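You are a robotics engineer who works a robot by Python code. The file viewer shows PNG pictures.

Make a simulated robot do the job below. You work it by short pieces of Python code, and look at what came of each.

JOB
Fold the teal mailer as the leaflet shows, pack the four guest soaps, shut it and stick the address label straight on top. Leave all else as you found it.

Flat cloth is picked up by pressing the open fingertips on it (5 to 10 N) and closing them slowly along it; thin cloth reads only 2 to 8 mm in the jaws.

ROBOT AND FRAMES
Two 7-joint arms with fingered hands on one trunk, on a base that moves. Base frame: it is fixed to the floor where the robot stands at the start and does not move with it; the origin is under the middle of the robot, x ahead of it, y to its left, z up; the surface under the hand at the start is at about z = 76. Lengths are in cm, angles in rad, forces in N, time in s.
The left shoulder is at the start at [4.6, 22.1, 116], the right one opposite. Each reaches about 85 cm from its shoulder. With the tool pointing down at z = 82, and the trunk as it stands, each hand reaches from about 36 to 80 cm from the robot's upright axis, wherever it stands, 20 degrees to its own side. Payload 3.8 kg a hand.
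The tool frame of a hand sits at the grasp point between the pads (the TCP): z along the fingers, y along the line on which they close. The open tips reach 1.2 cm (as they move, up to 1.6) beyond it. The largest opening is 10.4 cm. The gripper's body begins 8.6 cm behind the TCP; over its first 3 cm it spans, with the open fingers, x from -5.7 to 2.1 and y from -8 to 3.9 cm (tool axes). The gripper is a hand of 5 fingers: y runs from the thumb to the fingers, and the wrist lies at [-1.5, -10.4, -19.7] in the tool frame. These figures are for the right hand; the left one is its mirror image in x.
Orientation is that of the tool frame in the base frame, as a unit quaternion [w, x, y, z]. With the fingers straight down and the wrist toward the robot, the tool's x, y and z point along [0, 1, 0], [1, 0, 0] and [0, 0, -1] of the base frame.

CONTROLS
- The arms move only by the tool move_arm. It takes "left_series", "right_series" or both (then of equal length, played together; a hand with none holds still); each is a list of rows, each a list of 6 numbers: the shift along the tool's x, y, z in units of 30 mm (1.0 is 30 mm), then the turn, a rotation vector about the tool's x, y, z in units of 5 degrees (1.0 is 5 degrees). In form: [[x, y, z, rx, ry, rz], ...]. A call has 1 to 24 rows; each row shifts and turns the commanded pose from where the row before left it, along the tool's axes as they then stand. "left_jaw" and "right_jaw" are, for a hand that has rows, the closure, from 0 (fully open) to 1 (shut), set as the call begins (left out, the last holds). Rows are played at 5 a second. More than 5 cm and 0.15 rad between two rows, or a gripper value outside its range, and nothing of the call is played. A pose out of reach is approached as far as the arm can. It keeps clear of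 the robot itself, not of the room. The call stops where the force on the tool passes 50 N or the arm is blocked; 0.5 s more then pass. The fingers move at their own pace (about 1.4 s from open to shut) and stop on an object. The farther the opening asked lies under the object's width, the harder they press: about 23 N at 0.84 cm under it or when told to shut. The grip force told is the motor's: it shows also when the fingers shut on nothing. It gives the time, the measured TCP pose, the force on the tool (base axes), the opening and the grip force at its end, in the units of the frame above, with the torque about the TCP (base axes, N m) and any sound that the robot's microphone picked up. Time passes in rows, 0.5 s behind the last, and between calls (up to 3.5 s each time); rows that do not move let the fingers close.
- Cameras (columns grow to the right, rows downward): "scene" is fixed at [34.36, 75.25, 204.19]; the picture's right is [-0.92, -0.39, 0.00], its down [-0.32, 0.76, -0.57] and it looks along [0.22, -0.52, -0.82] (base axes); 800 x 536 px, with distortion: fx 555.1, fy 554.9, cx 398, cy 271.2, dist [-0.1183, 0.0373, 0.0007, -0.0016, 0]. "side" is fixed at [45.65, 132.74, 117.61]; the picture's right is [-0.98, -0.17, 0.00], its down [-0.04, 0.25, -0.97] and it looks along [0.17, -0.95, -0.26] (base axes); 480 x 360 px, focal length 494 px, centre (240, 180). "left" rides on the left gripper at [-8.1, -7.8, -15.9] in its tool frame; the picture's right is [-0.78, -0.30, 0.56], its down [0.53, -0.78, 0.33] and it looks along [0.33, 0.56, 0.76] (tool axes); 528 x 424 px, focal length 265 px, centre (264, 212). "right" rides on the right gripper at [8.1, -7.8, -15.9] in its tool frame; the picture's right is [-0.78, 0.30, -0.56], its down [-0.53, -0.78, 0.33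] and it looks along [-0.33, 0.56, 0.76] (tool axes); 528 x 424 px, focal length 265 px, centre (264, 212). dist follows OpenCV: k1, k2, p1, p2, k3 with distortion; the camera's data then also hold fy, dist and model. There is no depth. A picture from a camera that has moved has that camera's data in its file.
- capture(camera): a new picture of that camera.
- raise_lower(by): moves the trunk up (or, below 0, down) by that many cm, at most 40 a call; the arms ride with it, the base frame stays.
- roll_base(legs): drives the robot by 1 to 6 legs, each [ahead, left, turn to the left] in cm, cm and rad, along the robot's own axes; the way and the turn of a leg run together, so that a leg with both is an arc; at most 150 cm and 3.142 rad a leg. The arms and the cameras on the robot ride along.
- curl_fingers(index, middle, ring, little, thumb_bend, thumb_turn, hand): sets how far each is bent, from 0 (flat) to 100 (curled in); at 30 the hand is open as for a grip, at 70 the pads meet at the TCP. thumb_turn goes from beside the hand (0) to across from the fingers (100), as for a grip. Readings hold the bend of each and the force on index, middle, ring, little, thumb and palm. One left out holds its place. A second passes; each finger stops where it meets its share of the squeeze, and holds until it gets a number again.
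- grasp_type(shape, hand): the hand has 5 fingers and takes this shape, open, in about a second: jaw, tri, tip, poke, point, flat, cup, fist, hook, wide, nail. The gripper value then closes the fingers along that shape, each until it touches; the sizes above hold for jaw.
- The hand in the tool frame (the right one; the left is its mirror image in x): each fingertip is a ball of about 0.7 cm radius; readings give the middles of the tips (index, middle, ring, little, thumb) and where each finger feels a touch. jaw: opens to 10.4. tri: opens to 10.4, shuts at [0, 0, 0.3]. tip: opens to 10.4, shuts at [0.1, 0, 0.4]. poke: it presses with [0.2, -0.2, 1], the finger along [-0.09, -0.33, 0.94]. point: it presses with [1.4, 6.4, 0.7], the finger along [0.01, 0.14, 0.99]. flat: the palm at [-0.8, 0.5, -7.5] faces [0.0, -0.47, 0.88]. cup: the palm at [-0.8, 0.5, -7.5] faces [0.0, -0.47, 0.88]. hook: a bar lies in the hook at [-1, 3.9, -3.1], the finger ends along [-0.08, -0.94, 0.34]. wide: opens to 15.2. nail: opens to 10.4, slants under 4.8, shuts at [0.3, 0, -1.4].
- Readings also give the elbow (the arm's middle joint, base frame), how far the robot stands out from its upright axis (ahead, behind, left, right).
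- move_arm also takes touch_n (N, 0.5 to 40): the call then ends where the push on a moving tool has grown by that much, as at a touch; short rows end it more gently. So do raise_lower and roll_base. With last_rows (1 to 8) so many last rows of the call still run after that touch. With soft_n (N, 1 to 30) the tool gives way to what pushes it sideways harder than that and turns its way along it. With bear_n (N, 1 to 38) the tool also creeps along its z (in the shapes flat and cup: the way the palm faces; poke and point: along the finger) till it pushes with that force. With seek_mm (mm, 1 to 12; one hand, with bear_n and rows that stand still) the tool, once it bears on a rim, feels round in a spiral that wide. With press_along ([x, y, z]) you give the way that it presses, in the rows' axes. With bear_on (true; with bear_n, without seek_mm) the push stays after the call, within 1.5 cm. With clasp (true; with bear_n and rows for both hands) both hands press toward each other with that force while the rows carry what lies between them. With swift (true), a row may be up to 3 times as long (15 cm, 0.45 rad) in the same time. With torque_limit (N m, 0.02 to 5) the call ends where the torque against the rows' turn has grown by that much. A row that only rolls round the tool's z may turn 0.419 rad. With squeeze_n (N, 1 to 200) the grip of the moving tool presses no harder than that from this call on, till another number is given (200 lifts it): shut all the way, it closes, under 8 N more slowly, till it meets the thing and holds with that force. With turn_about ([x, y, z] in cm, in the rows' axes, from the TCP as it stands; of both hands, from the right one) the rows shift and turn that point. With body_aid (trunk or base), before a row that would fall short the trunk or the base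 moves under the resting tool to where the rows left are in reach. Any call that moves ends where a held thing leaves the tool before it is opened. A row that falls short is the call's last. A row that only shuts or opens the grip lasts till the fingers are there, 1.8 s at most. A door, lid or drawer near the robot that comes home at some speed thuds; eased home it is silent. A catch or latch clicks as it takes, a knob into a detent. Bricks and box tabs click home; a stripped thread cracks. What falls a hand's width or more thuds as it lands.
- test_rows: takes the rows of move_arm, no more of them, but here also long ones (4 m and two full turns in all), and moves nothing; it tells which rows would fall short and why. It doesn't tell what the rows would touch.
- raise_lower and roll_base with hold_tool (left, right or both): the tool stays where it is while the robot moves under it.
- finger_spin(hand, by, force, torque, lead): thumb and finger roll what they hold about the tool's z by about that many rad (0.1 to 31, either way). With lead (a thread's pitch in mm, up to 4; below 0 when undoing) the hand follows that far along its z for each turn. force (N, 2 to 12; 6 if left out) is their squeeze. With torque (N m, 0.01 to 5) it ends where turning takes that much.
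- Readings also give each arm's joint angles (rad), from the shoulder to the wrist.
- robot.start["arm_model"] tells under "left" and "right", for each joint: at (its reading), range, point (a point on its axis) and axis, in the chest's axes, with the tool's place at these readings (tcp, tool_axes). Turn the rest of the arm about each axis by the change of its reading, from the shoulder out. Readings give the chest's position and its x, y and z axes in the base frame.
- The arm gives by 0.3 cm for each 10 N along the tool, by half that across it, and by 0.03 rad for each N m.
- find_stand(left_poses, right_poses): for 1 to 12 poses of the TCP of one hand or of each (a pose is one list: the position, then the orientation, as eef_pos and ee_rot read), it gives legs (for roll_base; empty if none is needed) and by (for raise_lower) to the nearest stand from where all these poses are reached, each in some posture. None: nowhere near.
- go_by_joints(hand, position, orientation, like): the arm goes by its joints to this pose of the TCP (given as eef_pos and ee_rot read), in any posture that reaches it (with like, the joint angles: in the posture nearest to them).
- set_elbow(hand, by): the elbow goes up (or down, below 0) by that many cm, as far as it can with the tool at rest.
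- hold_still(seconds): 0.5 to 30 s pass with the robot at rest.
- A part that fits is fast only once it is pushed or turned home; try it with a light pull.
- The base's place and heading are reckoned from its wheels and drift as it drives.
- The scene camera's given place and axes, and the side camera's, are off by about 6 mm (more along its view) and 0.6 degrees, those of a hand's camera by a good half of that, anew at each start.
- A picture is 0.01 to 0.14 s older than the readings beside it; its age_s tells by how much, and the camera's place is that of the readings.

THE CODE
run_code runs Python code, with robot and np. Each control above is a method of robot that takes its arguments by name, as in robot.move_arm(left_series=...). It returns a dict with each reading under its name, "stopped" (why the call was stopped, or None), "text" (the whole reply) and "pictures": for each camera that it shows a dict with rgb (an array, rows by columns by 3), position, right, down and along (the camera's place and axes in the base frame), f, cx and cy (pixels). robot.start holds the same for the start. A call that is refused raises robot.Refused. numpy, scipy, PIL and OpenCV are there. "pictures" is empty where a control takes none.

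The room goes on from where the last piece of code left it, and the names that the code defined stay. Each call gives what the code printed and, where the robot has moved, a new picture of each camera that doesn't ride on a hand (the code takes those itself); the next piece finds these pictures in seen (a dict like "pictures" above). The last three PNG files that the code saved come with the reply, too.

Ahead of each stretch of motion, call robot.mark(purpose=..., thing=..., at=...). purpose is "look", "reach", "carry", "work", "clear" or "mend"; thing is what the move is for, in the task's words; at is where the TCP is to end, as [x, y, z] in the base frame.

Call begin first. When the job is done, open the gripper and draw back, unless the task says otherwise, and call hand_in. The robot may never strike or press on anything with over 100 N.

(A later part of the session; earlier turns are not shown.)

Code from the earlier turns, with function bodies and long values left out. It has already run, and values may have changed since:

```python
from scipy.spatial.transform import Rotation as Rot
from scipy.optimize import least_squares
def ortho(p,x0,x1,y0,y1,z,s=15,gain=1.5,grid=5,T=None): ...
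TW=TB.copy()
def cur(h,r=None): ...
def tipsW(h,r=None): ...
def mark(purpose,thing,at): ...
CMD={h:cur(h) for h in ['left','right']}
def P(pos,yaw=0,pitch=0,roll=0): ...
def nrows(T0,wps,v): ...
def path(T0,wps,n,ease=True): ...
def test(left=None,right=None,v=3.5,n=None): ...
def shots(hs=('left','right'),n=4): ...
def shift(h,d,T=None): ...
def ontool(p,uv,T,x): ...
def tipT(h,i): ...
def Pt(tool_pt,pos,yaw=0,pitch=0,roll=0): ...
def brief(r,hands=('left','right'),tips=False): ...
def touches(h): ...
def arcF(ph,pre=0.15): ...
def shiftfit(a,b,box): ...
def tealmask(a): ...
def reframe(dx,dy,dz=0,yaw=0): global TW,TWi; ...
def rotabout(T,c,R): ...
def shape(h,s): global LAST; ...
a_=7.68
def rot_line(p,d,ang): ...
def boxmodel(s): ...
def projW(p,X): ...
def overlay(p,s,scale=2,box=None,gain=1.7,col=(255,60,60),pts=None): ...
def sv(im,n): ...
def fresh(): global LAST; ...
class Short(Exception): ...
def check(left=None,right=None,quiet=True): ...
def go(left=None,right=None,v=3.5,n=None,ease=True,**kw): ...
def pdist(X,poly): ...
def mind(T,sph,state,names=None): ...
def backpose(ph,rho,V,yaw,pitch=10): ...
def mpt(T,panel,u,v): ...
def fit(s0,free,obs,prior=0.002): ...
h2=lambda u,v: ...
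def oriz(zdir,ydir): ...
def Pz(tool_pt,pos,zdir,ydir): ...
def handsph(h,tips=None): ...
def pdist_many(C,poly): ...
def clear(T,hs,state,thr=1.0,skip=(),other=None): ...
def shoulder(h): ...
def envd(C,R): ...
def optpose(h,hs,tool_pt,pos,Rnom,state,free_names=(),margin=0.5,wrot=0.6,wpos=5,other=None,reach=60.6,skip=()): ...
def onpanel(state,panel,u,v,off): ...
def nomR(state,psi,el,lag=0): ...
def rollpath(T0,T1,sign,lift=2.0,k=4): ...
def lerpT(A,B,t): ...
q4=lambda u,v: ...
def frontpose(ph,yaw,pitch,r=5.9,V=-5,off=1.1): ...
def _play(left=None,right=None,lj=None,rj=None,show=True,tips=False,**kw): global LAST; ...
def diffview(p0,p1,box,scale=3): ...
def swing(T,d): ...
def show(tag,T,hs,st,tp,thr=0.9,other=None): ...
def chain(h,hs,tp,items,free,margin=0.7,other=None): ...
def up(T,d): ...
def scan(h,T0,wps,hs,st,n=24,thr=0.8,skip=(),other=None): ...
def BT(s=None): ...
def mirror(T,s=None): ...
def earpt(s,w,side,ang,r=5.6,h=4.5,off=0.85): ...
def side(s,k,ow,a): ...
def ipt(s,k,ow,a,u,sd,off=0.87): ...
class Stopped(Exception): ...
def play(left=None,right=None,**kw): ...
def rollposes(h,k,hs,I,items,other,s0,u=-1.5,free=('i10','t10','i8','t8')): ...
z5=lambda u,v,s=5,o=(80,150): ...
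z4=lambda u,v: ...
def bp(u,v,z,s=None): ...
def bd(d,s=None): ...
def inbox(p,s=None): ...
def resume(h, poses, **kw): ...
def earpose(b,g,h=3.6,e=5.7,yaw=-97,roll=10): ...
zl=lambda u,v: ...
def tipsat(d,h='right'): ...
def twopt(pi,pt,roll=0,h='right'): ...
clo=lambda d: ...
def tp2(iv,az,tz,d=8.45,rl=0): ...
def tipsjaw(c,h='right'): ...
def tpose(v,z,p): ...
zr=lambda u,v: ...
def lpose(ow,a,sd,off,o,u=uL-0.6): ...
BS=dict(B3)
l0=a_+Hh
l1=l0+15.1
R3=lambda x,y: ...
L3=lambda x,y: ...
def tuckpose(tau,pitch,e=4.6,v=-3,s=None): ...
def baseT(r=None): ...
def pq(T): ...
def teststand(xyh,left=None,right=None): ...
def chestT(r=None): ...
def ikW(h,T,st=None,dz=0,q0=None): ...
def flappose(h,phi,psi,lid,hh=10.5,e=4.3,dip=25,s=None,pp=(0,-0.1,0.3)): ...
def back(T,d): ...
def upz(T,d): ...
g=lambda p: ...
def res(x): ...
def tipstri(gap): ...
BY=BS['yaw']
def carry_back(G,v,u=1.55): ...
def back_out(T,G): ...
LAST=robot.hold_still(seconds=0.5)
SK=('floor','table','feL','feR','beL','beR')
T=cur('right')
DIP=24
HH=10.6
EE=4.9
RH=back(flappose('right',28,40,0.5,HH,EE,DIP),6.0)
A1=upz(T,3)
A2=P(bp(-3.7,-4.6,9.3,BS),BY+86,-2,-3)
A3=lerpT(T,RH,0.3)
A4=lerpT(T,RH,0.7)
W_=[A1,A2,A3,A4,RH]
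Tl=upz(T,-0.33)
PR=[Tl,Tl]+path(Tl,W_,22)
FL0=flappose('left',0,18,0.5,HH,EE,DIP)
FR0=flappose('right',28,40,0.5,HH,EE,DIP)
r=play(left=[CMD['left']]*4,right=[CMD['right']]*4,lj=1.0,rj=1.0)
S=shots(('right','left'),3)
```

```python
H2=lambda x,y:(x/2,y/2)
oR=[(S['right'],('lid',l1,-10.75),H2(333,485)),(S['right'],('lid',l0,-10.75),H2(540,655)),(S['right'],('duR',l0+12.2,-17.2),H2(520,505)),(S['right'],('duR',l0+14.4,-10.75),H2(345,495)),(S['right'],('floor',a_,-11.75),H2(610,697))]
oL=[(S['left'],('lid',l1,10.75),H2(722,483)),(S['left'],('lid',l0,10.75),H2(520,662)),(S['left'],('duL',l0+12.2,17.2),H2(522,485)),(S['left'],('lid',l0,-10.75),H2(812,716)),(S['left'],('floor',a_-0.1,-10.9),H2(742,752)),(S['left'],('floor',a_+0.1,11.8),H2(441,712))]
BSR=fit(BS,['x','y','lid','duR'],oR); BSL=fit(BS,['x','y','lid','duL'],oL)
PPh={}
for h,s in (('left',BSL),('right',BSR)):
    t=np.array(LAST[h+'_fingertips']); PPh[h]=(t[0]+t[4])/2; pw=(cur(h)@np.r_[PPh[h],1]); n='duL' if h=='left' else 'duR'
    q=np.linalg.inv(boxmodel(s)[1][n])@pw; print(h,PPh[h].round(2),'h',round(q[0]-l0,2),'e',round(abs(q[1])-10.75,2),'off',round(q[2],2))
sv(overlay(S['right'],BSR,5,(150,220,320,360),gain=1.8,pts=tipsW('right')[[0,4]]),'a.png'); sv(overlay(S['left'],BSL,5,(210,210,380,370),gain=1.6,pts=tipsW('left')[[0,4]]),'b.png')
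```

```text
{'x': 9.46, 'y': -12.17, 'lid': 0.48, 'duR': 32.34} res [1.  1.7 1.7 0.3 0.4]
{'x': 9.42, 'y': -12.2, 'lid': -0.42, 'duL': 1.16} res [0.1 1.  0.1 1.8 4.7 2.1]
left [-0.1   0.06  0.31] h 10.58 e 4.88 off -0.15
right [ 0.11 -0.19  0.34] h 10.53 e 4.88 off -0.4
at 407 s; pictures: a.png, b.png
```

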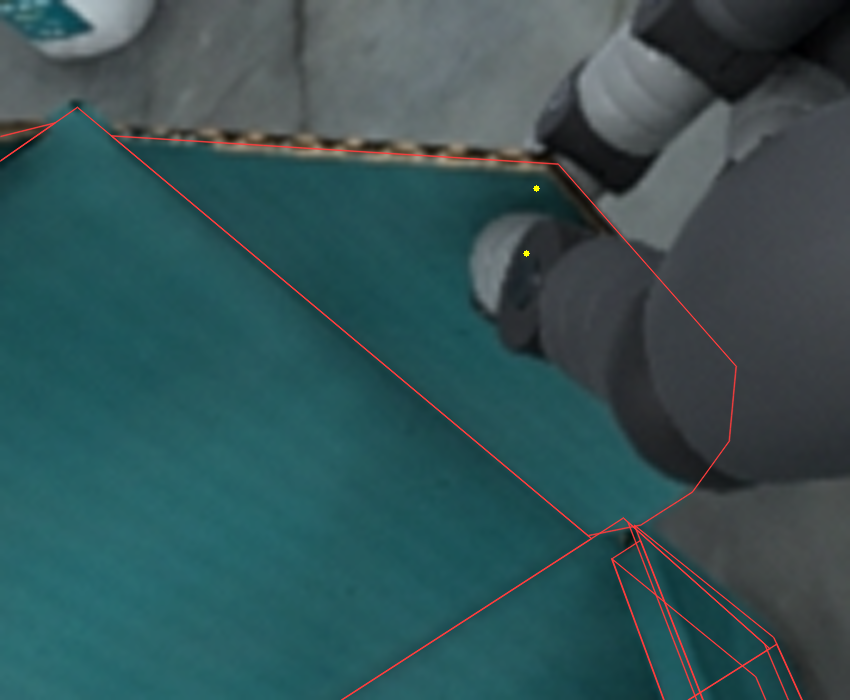

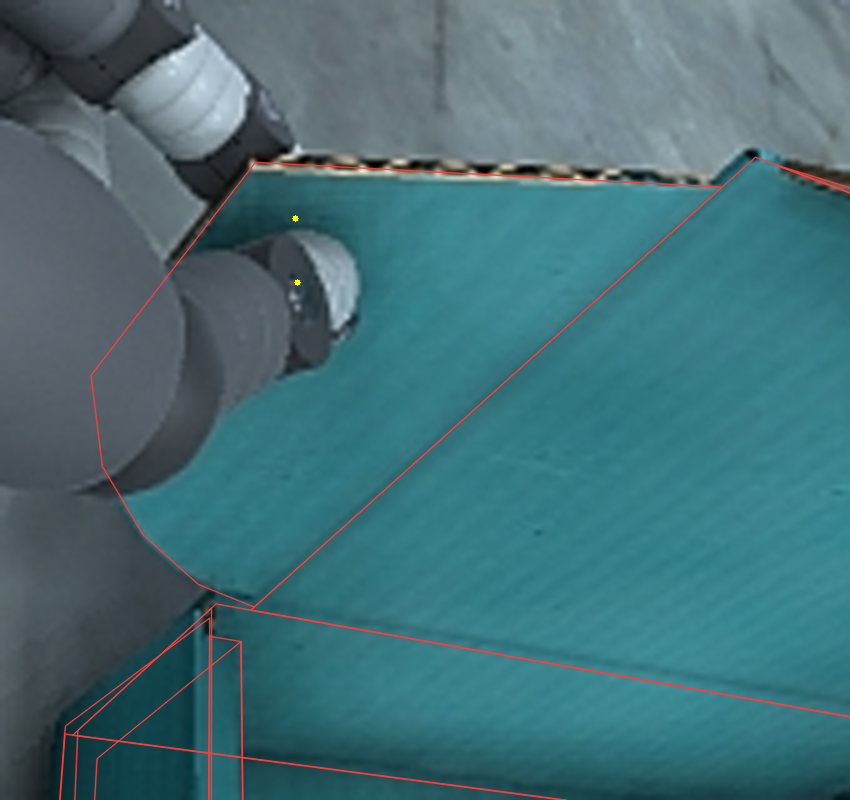

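```python
BS.update(x=9.46,y=-12.19,lid=0.0)
for h in CMD: CMD[h]=cur(h)
FP=lambda h,phi,psi,lid=0,dip=DIP:flappose(h,phi,psi,lid,10.56,4.88,dip,BS,PPh[h])
WL=[FP('left',12,32),FP('left',28,44),FP('left',45,53),FP('left',62,60)]
WR=[FP('right',31,43),FP('right',38,48),FP('right',49,54),FP('right',62,60)]
mark('work','dust flaps of the teal mailer',FP('right',98,70)[:3,3])
PL=path(CMD['left'],WL,9); PR=path(CMD['right'],WR,9)
r=play(left=PL,right=PR); brief(r,tips=False)
S=shots(('right','left'),3); s=dict(BS,duL=62,duR=62)
sv(overlay(S['right'],s,2,gain=1.6),'a.png'); sv(overlay(S['left'],s,2,gain=1.6),'b.png')
```

```text
t 409.2 stopped: 
  left W [10.2   1.86 18.47] ypr [ 73.7   1.  -66.2] F [-1.1  3.3 -0.5] gap 0.04 tip ff [20.1, 0.1, 0.0, 0.1, 16.9, 0.0] elb [-40.  -7.  11.]
     left_touch [[-0.05, 0.37, 0.24], None, None, None, [-0.07, 0.11, 0.29]]
  right W [ 17.01 -24.21  18.66] ypr [-46.5  -0.4  66.4] F [ 0.5 -3.5 -1.2] gap 0.0 tip ff [21.9, 0.0, 0.0, 0.0, 18.0, 0.0] elb [-24. -52.  11.]
     right_touch [[0.19, 0.13, 0.56], None, None, None, [0.0, -0.14, 0.22]]
t 409.2 stopped: 
  left W [10.2   1.86 18.47] ypr [ 73.7   1.  -66.2] F [-1.1  3.3 -0.5] gap 0.04 tip ff [20.1, 0.1, 0.0, 0.1, 16.9, 0.0] elb [-40.  -7.  11.]
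     left_touch [[-0.05, 0.37, 0.24], None, None, None, [-0.07, 0.11, 0.29]]
  right W [ 17.01 -24.21  18.66] ypr [-46.5  -0.4  66.4] F [ 0.5 -3.5 -1.2] gap 0.0 tip ff [21.9, 0.0, 0.0, 0.0, 18.0, 0.0] elb [-24. -52.  11.]
     right_touch [[0.19, 0.13, 0.56], None, None, None, [0.0, -0.14, 0.22]]
at 409 s; pictures: scene, side, a.png, b.png
```

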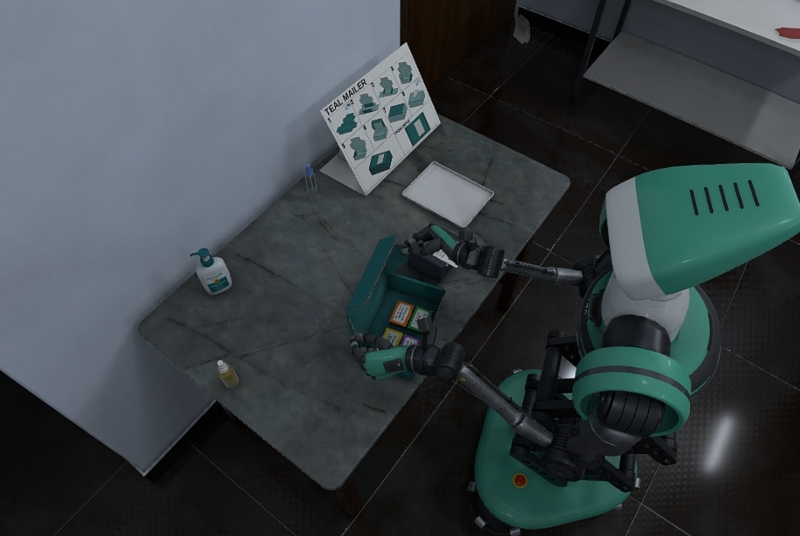

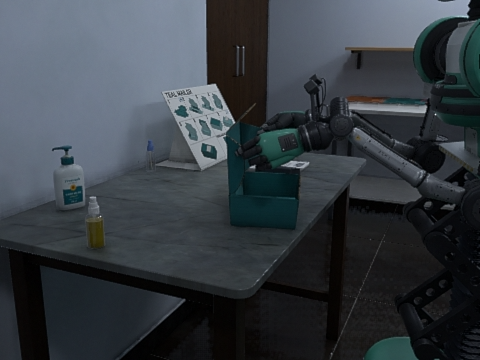

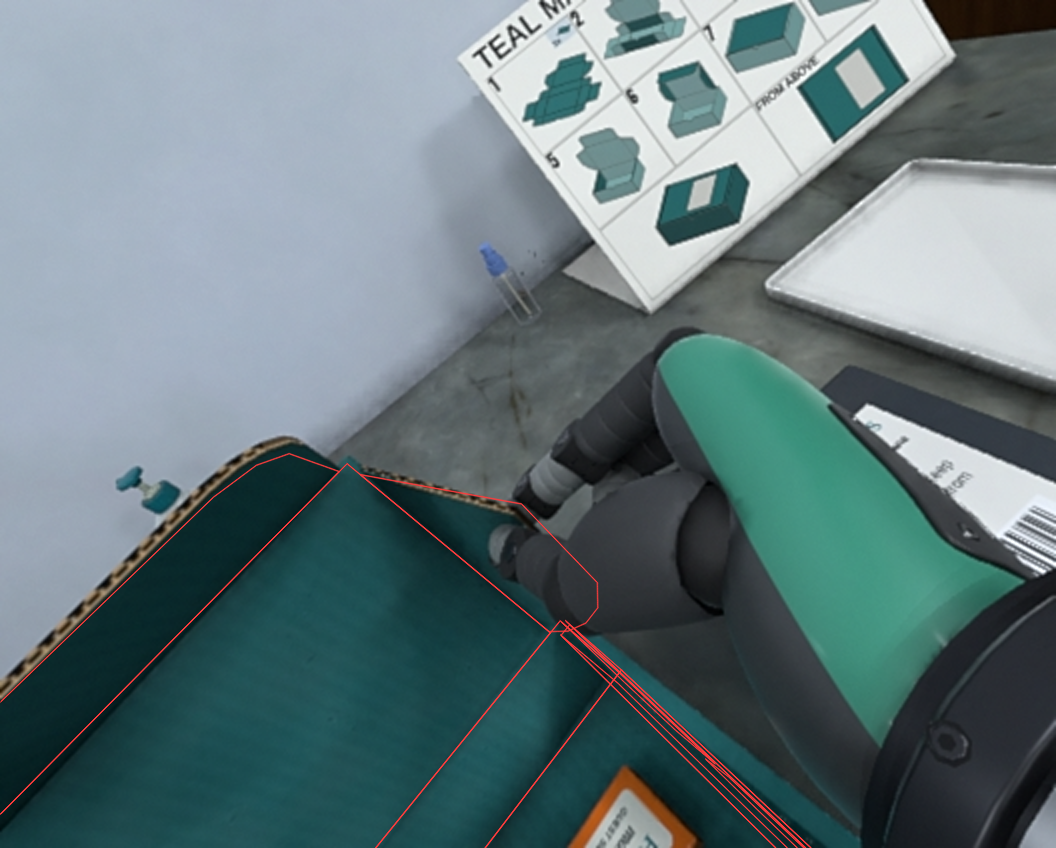

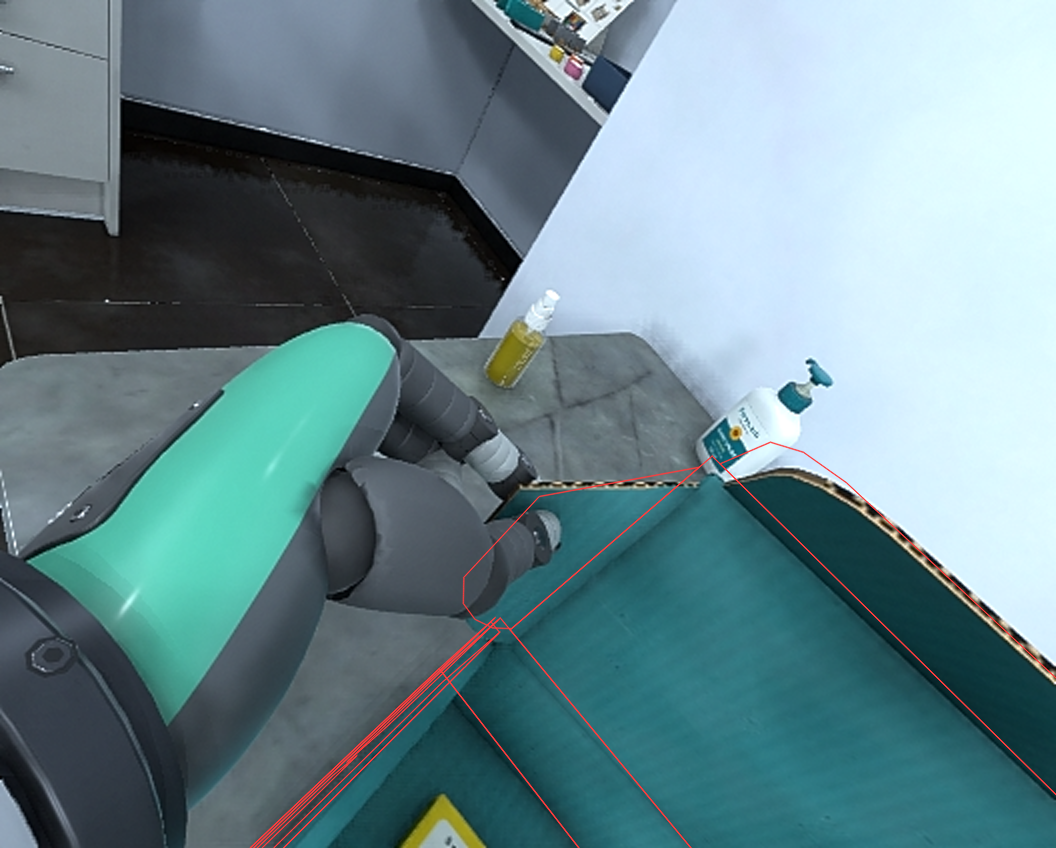

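```python
sv(overlay(S['right'],None,4,(130,205,430,424),gain=2.2),'a.png'); sv(overlay(S['left'],None,4,(110,205,410,424),gain=1.8),'b.png')
```

```text
at 409 s; pictures: a.png, b.png
```

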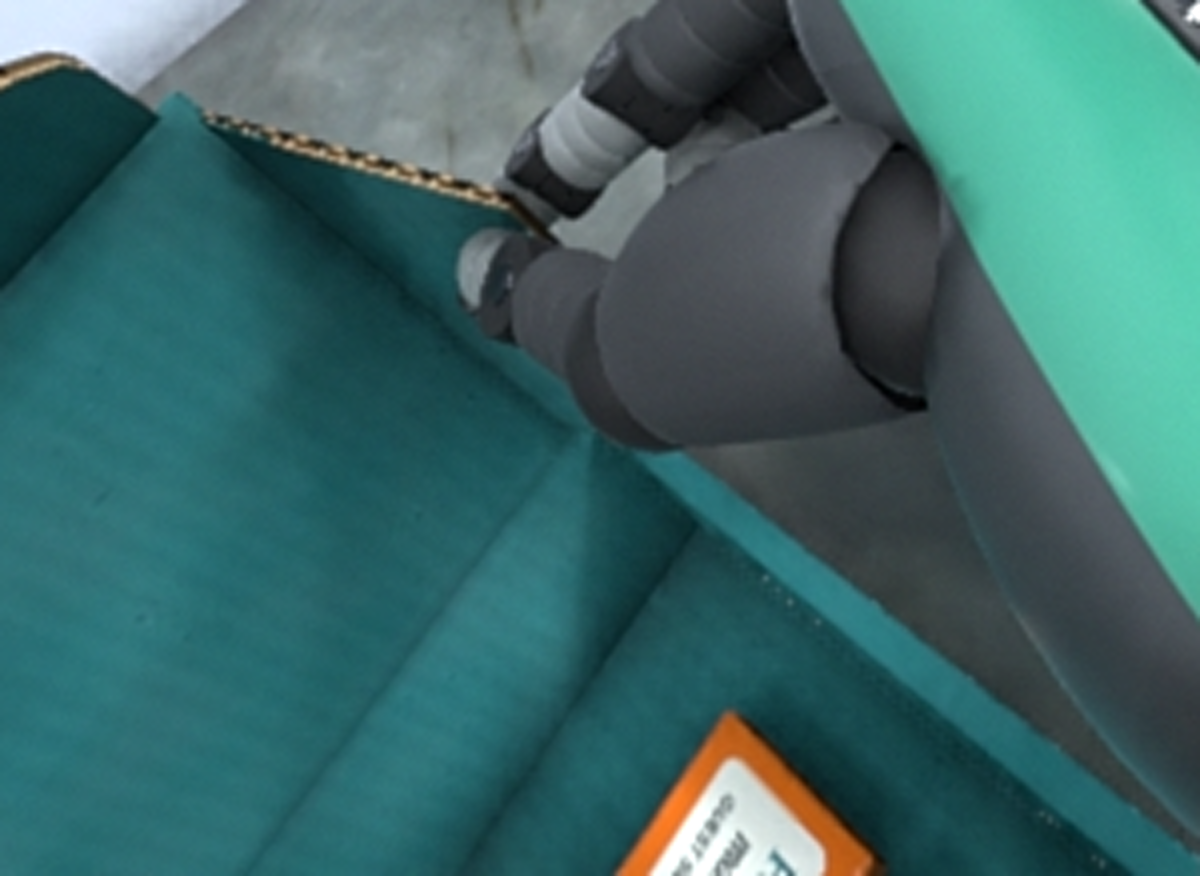

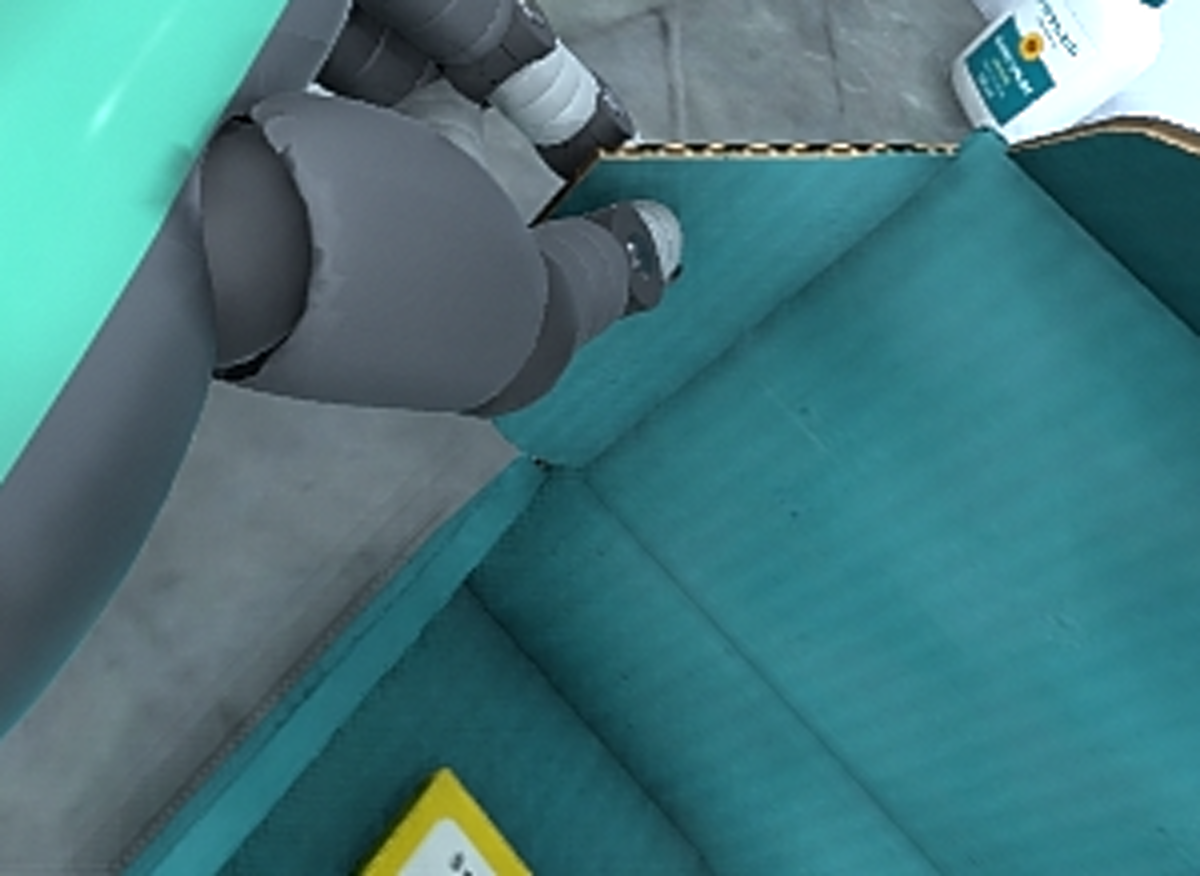

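```python
A4=lambda x,y:(130+x/4,205+y/4); B4=lambda x,y:(110+x/4,205+y/4)
oR=[(S['right'],('lid',l1,-10.75),A4(178,97)),(S['right'],('lid',l0,-10.75),A4(568,432)),(S['right'],('duR',l0+12.2,-17.2),A4(510,203)),(S['right'],('floor',a_-0.1,-10.95),A4(698,524))]
oL=[(S['left'],('lid',l1,10.75),B4(985,133)),(S['left'],('lid',l0,10.75),B4(578,473)),(S['left'],('duL',l0+12.2,17.2),B4(602,153)),(S['left'],('floor',a_-0.1,10.95),B4(464,583))]
s=dict(BS,duL=62,duR=62)
sa=fit(s,['x','y','lid','duR'],oR); sb=fit(s,['x','y','lid','duL'],oL); sc=fit(s,['x','y','yaw','lid','duL','duR'],oR+oL)
def pinchinfo(s):
    for h in ('left','right'):
        t=np.array(LAST[h+'_fingertips']); pp=(t[0]+t[4])/2; pw=(cur(h)@np.r_[pp,1]); n='duL' if h=='left' else 'duR'
        q=np.linalg.inv(boxmodel(s)[1][n])@pw; print(h,pp.round(2),'h',round(q[0]-l0,2),'e',round(abs(q[1])-10.75,2),'off',round(q[2],2),'box',inbox(pw[:3],s).round(2))
pinchinfo(sc)
```

```text
{'x': 10.09, 'y': -12.17, 'lid': 1.42, 'duR': 66.42} res [0.8 1.  0.2 0.6]
{'x': 8.92, 'y': -12.92, 'lid': 1.43, 'duL': 48.68} res [1.4 0.2 0.1 3.8]
{'x': 9.63, 'y': -13.09, 'yaw': 17.86, 'lid': 1.02, 'duL': 47.09, 'duR': 72.05} res [2.3 2.7 0.  1.4 1.6 0.9 0.9 4.6]
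left [-0.04  0.16  0.3 ] h 10.7 e 4.64 off -0.15 box [ 5.45 14.02 18.18]
right [ 0.11 -0.12  0.37] h 10.84 e 5.19 off -0.24 box [  3.9  -12.57  18.41]
at 409 s; pictures: none, as the robot has not moved
```

```python
BS.update({k:sc[k] for k in ('x','y','yaw','lid','duL','duR')})
EH={'left':(10.68,4.72),'right':(10.8,5.1)}
for h in PPh:
    t=np.array(LAST[h+'_fingertips']); PPh[h]=(t[0]+t[4])/2
FP=lambda h,phi,psi,lid=1,dip=DIP:flappose(h,phi,psi,lid,EH[h][0],EH[h][1],dip,BS,PPh[h])
WL=[FP('left',63,67),FP('left',81,71),FP('left',97,71)]
WR=[FP('right',78,66),FP('right',87,68),FP('right',96,69)]
print(clear(WR[-1],handsph('right'),dict(BS,duL=97,duR=96),2.5,skip=SK,other=(WL[-1],handsph('left'))))
PL=path(CMD['left'],WL,7); PR=path(CMD['right'],WR,7)
r=play(left=PL,right=PR)
S=shots(('right','left'),3); s=dict(BS,duL=97,duR=96)
sv(overlay(S['right'],s,2,gain=1.8),'a.png'); sv(overlay(S['left'],s,2,gain=1.6),'b.png')
```

```text
{'duR': 't10 -0.5'}
   (left off plan by 0.36)
t 410.9 stopped: 
  left W [ 9.96 -2.   18.69] ypr [ 89.4   0.3 -66.4] F [-1.8  5.8 -0.4] gap 0.02 tip ff [25.5, 0.0, 0.1, 0.0, 19.6, 0.1] elb [-38.  -8.  11.]
     left_touch [[-0.21, 0.34, 0.52], None, None, None, [-0.1, -0.25, -0.19]]
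  right W [ 16.09 -22.29  18.74] ypr [-52.   -0.4  66.3] F [ 1.8 -5.7 -1.6] gap 0.0 tip ff [26.0, 0.0, 0.1, 0.0, 20.3, 0.1] elb [-19. -52.  12.]
     right_touch [[0.23, 0.24, 0.53], None, None, None, [0.09, -0.37, -0.08]]
at 411 s; pictures: scene, side, a.png, b.png
```

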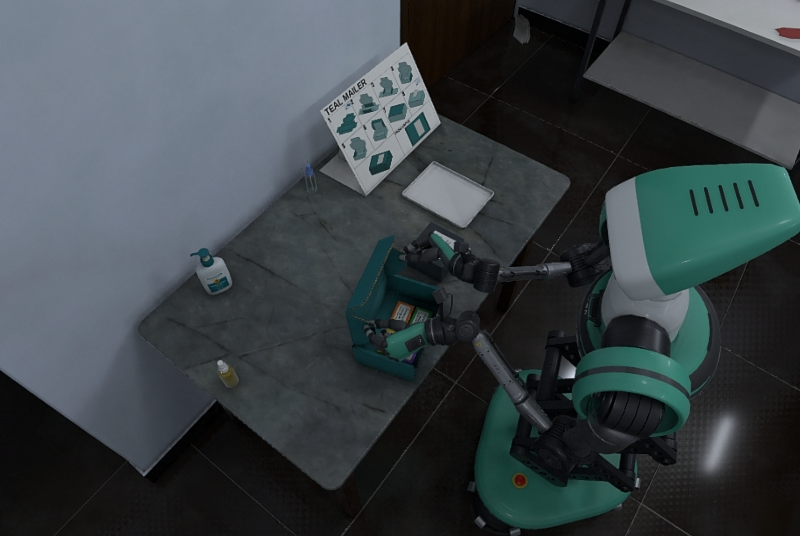

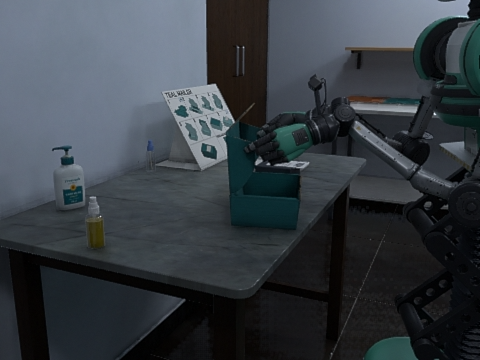

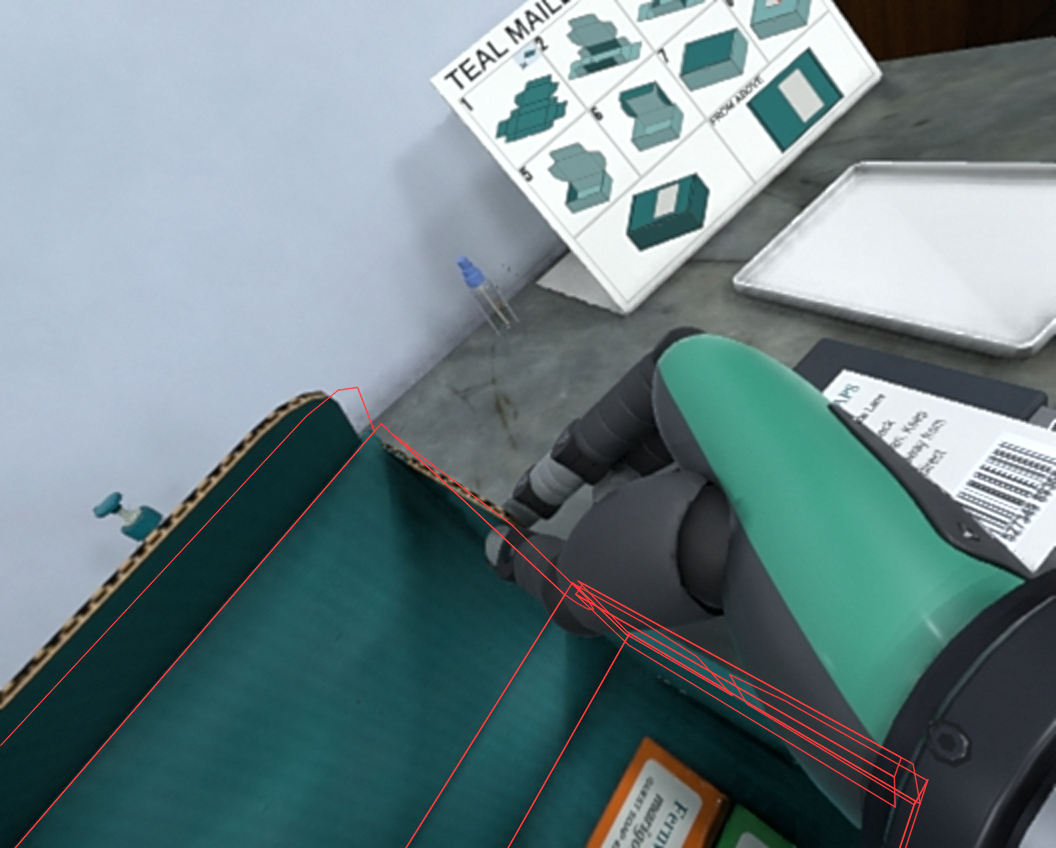

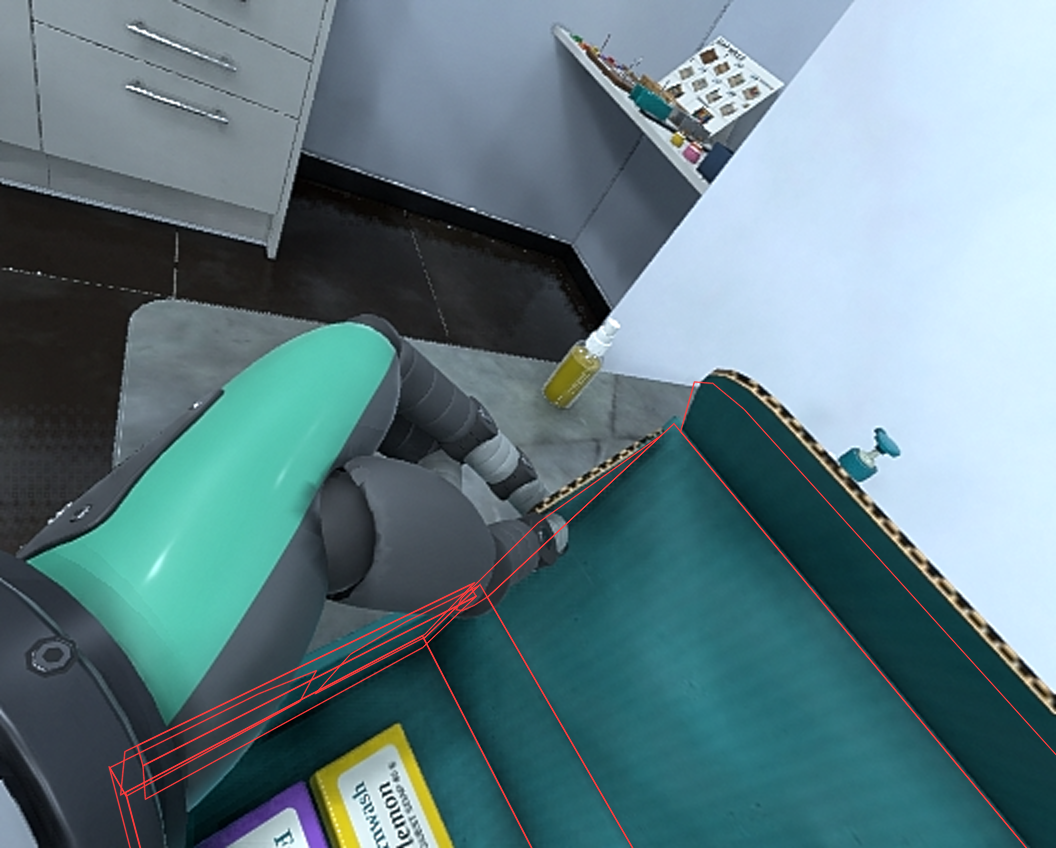

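```python
S=shots(('right','left','scene','side'),6)
sv(overlay(S['right'],None,4,(130,190,430,424),gain=2.4),'a.png'); sv(overlay(S['left'],None,4,(110,190,410,424),gain=2.0),'b.png'); sv(overlay(S['scene'],None,7,(335,225,465,390),gain=2.0),'c.png')
for h in ('left','right'): print(h,LAST[h+'_fingertips'][0],LAST[h+'_fingertips'][4],[inbox(p,BS).round(2) for p in tipsW(h)[[0,4]]])
```

```text
left [-0.06, 0.72, 0.38] [-0.14, -0.63, 0.28] [array([ 4.29, 11.02, 18.39]), array([ 3.81,  9.75, 18.5 ])]
right [0.17, 0.51, 0.5] [0.07, -0.66, 0.3] [array([  3.99, -11.03,  18.49]), array([  3.37, -10.01,  18.49])]
at 411 s; pictures: a.png, b.png, c.png
```

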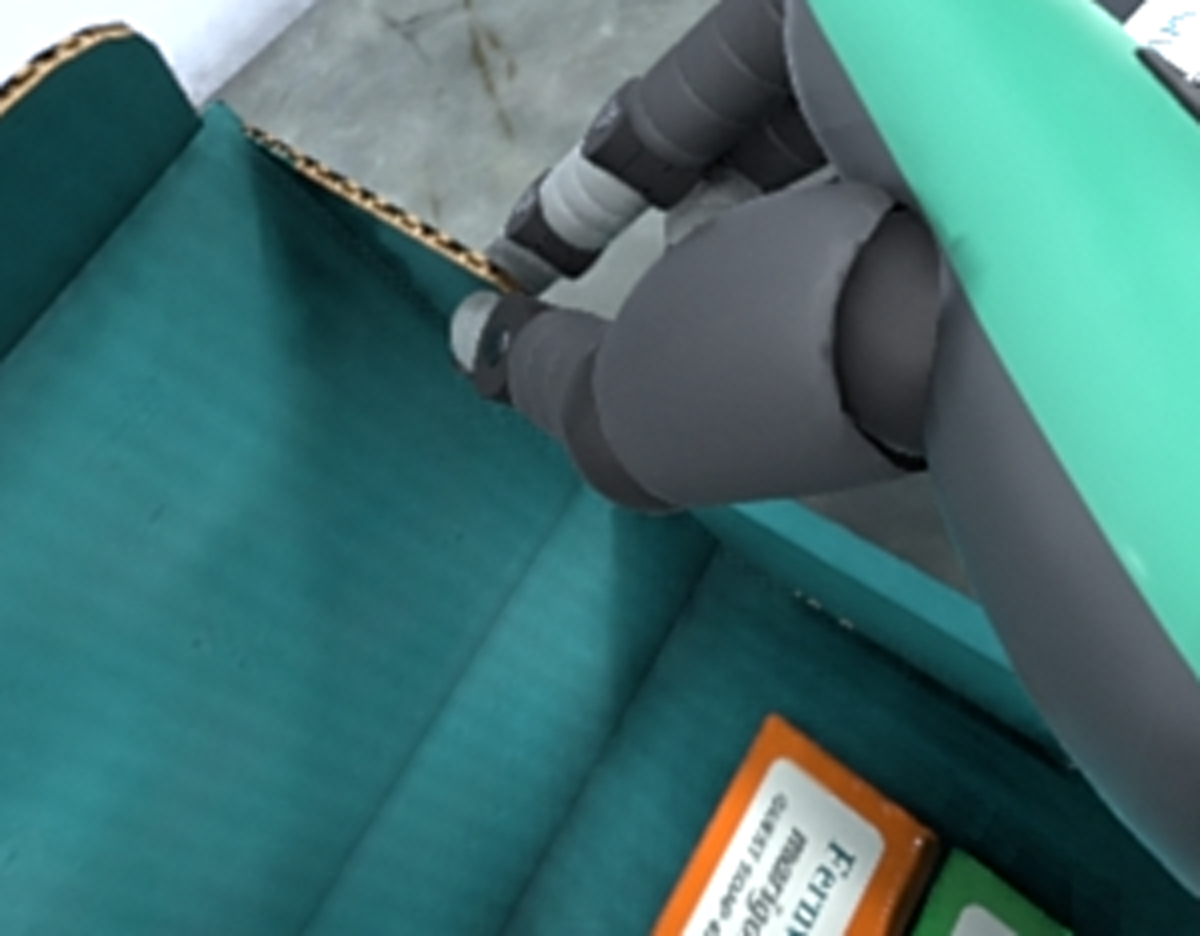

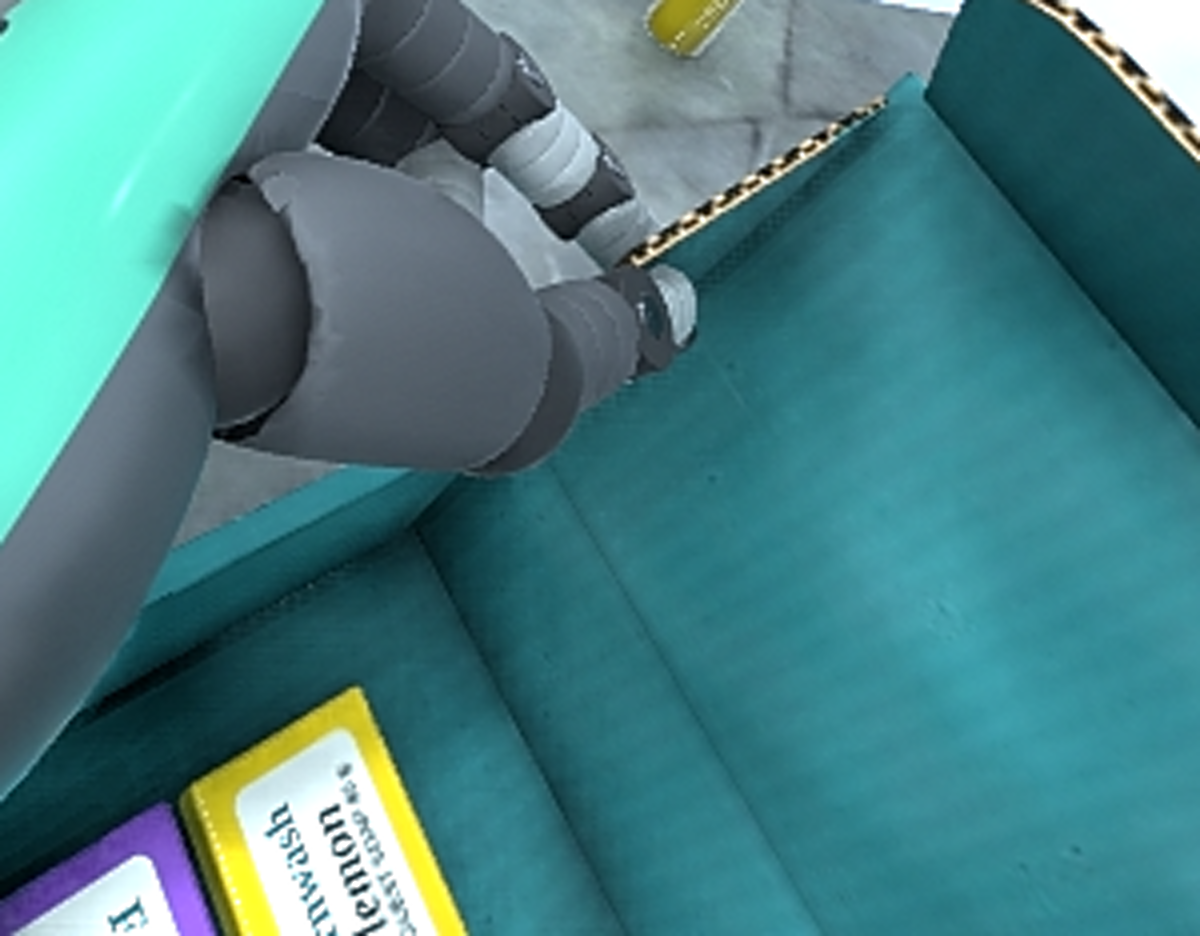

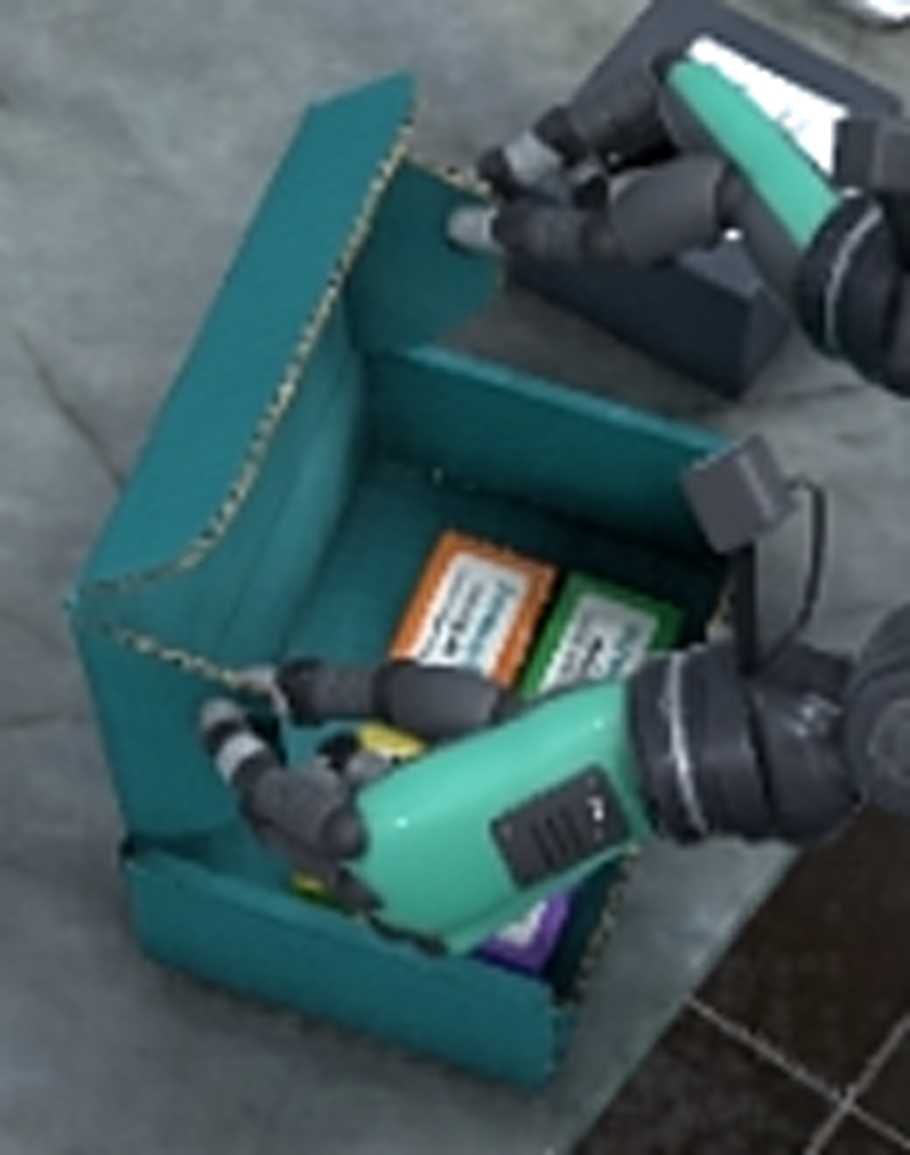

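```python
def fitl(s0,free,pts,lines,prior=0.003,pw={}):
    def st(x): s=dict(s0); s.update(zip(free,x)); return s
    x0=np.array([s0.get(k,0.) for k in free],float); w=np.array([pw.get(k,prior) for k in free])
    def res(x):
        T=boxmodel(st(x))[1]; o=[]
        for p,m,uv in pts: o+=list(projW(p,mpt(T,*m))-np.array(uv))
        for p,pan,A,B,uvs in lines:
            a,b=projW(p,mpt(T,pan,*A)),projW(p,mpt(T,pan,*B)); n=np.array([-(b-a)[1],(b-a)[0]]); n/=np.linalg.norm(n)
            o+=[(np.array(q)-a)@n for q in uvs]
        return np.r_[o,w*(x-x0)]
    o=least_squares(res,x0,loss='soft_l1',f_scale=1.5); s=st(o.x)
    print({k:round(float(s[k]),2) for k in free},'res',o.fun[:-len(free)].round(1)); return {k:float(v) for k,v in s.items()}
A4=lambda x,y:(130+x/4,190+y/4); B4=lambda x,y:(110+x/4,190+y/4)
pr,pl=S['right'],S['left']
ptR=[(pr,('lid',l1,-10.75),A4(220,106)),(pr,('floor',a_-0.1,-10.95),A4(719,543))]
lnR=[(pr,'duR',(l0+14.4,-10.75),(l0+12.2,-17.2),[A4(260,137),A4(505,278)]),(pr,'lid',(l1,-10),(l1,0),[A4(200,125),A4(0,360)]),(pr,'lid',(l0,-10),(l0,0),[A4(583,483),A4(300,936)]),
     (pr,'floor',(a_-0.1,-10),(a_-0.1,0),[A4(503,936)]),(pr,'spR',(7,-19.9),(-3,-19.9),[A4(760,522),A4(1005,668)]),(pr,'floor',(7,-10.95),(-3,-10.95),[A4(1070,770)])]
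ptL=[(pl,('lid',l1,10.75),B4(912,76)),(pl,('floor',a_-0.1,10.95),B4(414,526)),(pl,('duL',l0+12.2,17.2),B4(630,262))]
lnL=[(pl,'duL',(l0+14.4,10.75),(l0+12.2,17.2),[B4(878,105),B4(645,255)]),(pl,'lid',(l1,10),(l1,0),[B4(926,100),B4(1200,428)]),(pl,'lid',(l0,10),(l0,0),[B4(550,467),B4(822,936)]),
     (pl,'floor',(a_-0.1,10),(a_-0.1,0),[B4(622,936)]),(pl,'spL',(7,19.9),(-3,19.9),[B4(410,472),B4(147,605)]),(pl,'floor',(7,10.95),(-3,10.95),[B4(85,718)])]
s=dict(BS,duL=95,duR=95)
sR=fitl(s,['x','y','z','yaw','lid','duR'],ptR,lnR,pw={'z':2}); sL_=fitl(s,['x','y','z','yaw','lid','duL'],ptL,lnL,pw={'z':2})
sc=fitl(s,['x','y','yaw','lid','duL','duR'],ptR+ptL,lnR+lnL); pinchinfo(sc)
sv(overlay(pr,sR,3,(130,190,480,424),gain=2.2),'a.png'); sv(overlay(pl,sL_,3,(60,190,410,424),gain=2.0),'b.png')
```

```text
{'x': 9.53, 'y': -12.66, 'z': -0.18, 'yaw': 17.97, 'lid': -1.7, 'duR': 90.26} res [-0.3 -0.1  1.1  0.5  0.  -0.   0.4 -0.1 -0.6 -0.5  0.1 -0.7 -0.4  1.8]
{'x': 9.51, 'y': -12.94, 'z': 0.16, 'yaw': 17.74, 'lid': 0.53, 'duL': 95.46} res [-0.9  0.3 -0.5  1.2  0.4  0.1 -0.2 -0.3  0.3  0.1  1.   0.7 -0.7  0.9
  0.5 -2.1]
{'x': 9.48, 'y': -12.77, 'yaw': 17.94, 'lid': -0.16, 'duL': 96.87, 'duR': 91.4} res [ 1.1 -1.7  1.3 -0.5 -2.5 -1.  -1.7  0.1  1.5 -0.5  2.  -0.1  0.4 -0.2
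 -1.2 -1.2 -0.2  0.6  1.1  2.9 -2.2 -0.3 -0.1 -0.2  0.3  0.3 -0.9 -0.7
 -1.2 -3.7]
left [-0.1   0.04  0.33] h 10.79 e 4.93 off 0.13 box [ 4.11 10.03 18.45]
right [ 0.12 -0.08  0.4 ] h 10.8 e 5.27 off -0.25 box [  3.72 -10.87  18.49]
at 411 s; pictures: a.png, b.png
```

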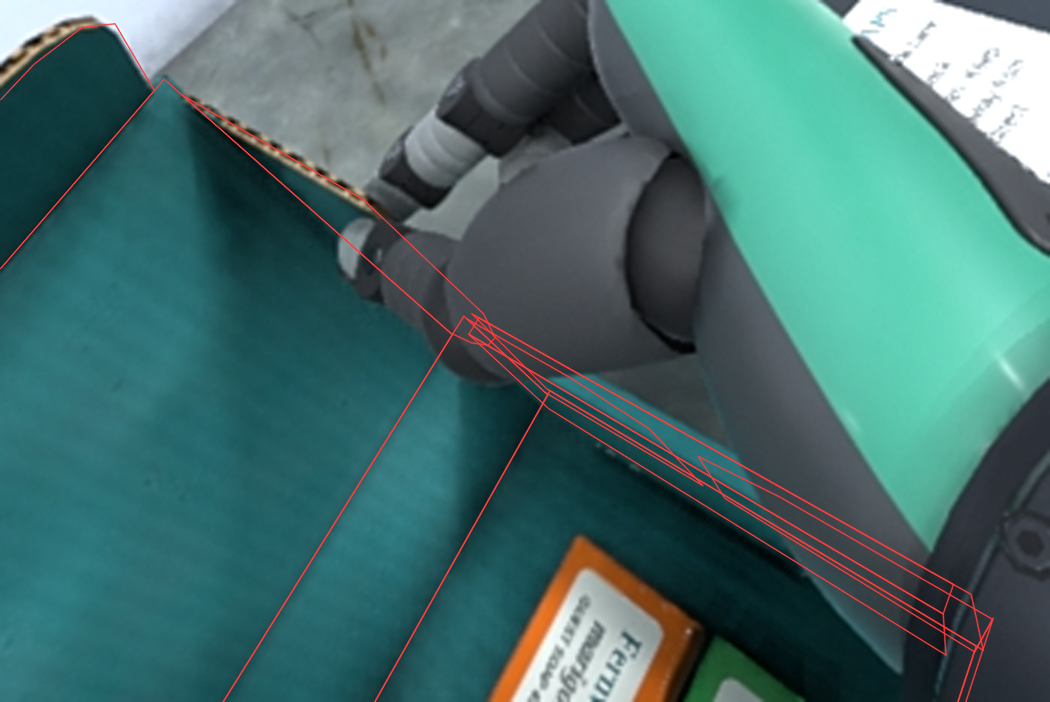

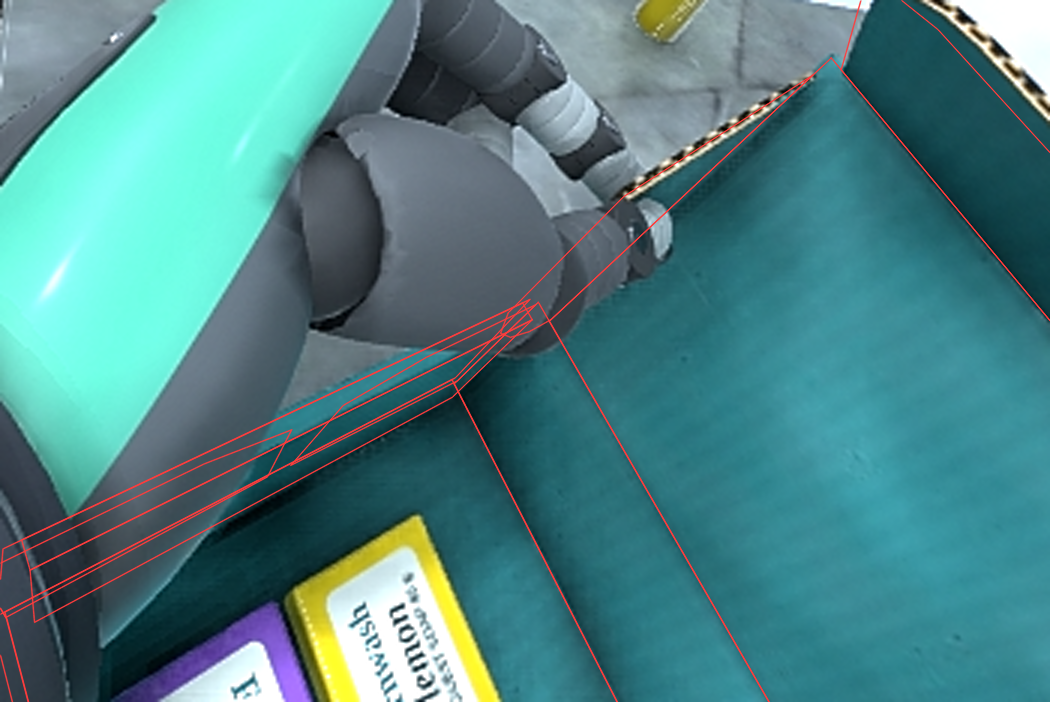

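```python
BS.update({k:sc[k] for k in ('x','y','yaw','lid','duL','duR')}); BS['tuck']=46
HG_=onpanel(BS,'back',l0,0,0); VAX=bd([0,1,0],BS); print(inbox(HG_,BS))
C0={h:CMD[h].copy() for h in CMD}
C0['right'][:3,3]+=VAX*0.55
pr_=(C0['right']@np.r_[PPh['right'],1])[:3]; C0['right']=rot_line(pr_,[0,0,1],-2)@C0['right']
def pull(h,deg,ddip=0):
    T=C0[h].copy(); p=(T@np.r_[PPh[h],1]); q=rot_line(HG_,-VAX,deg)@p; T[:3,3]+=(q-p)[:3]
    return rot_line(q[:3],-VAX,ddip)@T
print(inbox(pull('left',22)[:3,3],BS),inbox(pull('left',0)[:3,3],BS))
for d in (0,22,42,46): print(d,clear(pull('right',d,d*0.12),handsph('right'),dict(BS,lid=d,duR=97),1.5,skip=SK,other=(pull('left',d,d*0.12),handsph('left'))))
mark('work','lid of the teal mailer',pull('right',42)[:3,3])
ds=[0,3,9,16,22,25]
r=play(left=[pull('left',d,d*0.12) for d in ds],right=[pull('right',d,d*0.12) for d in ds])
S=shots(('right','left','scene'),4); s=dict(BS,duL=96,duR=97,lid=25)
sv(overlay(S['right'],s,2,gain=2),'a.png'); sv(overlay(S['left'],s,2,gain=1.8),'b.png'); sv(overlay(S['scene'],None,7,(335,225,465,390),gain=2.0),'c.png')
```

```text
[8.19271008 0.         7.33209577]
[1.42048776e-02 9.77186150e+00 1.60157559e+01] [ 3.80592231  9.7718615  18.33015648]
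0 {'duR': 'i10 -0.4'}
22 {'duR': 'i10 -0.4'}
42 {'duR': 't8 -0.4'}
46 {'duR': 't8 -0.4'}
   (left off plan by 0.75)
   (right off plan by 0.83)
t 412.6 stopped: 
  left W [ 5.75 -3.39 16.42] ypr [ 86.    3.9 -70. ] F [-3.2  4.9  5.7] gap 0.04 tip ff [27.3, 0.1, 0.0, 0.1, 21.2, 0.0] elb [-43.  -3.  11.]
     left_touch [[-0.22, 0.29, 0.44], None, None, None, [-0.07, -0.4, -0.31]]
  right W [ 11.7  -23.27  16.36] ypr [-51.9   2.4  69.7] F [ 3.1 -6.3  4. ] gap 0.0 tip ff [27.4, 0.0, 0.0, 0.0, 21.3, 0.1] elb [-22. -55.  12.]
     right_touch [[0.21, 0.27, 0.65], None, None, None, [0.07, -0.47, -0.16]]
at 413 s; pictures: scene, side, a.png, b.png, c.png
```

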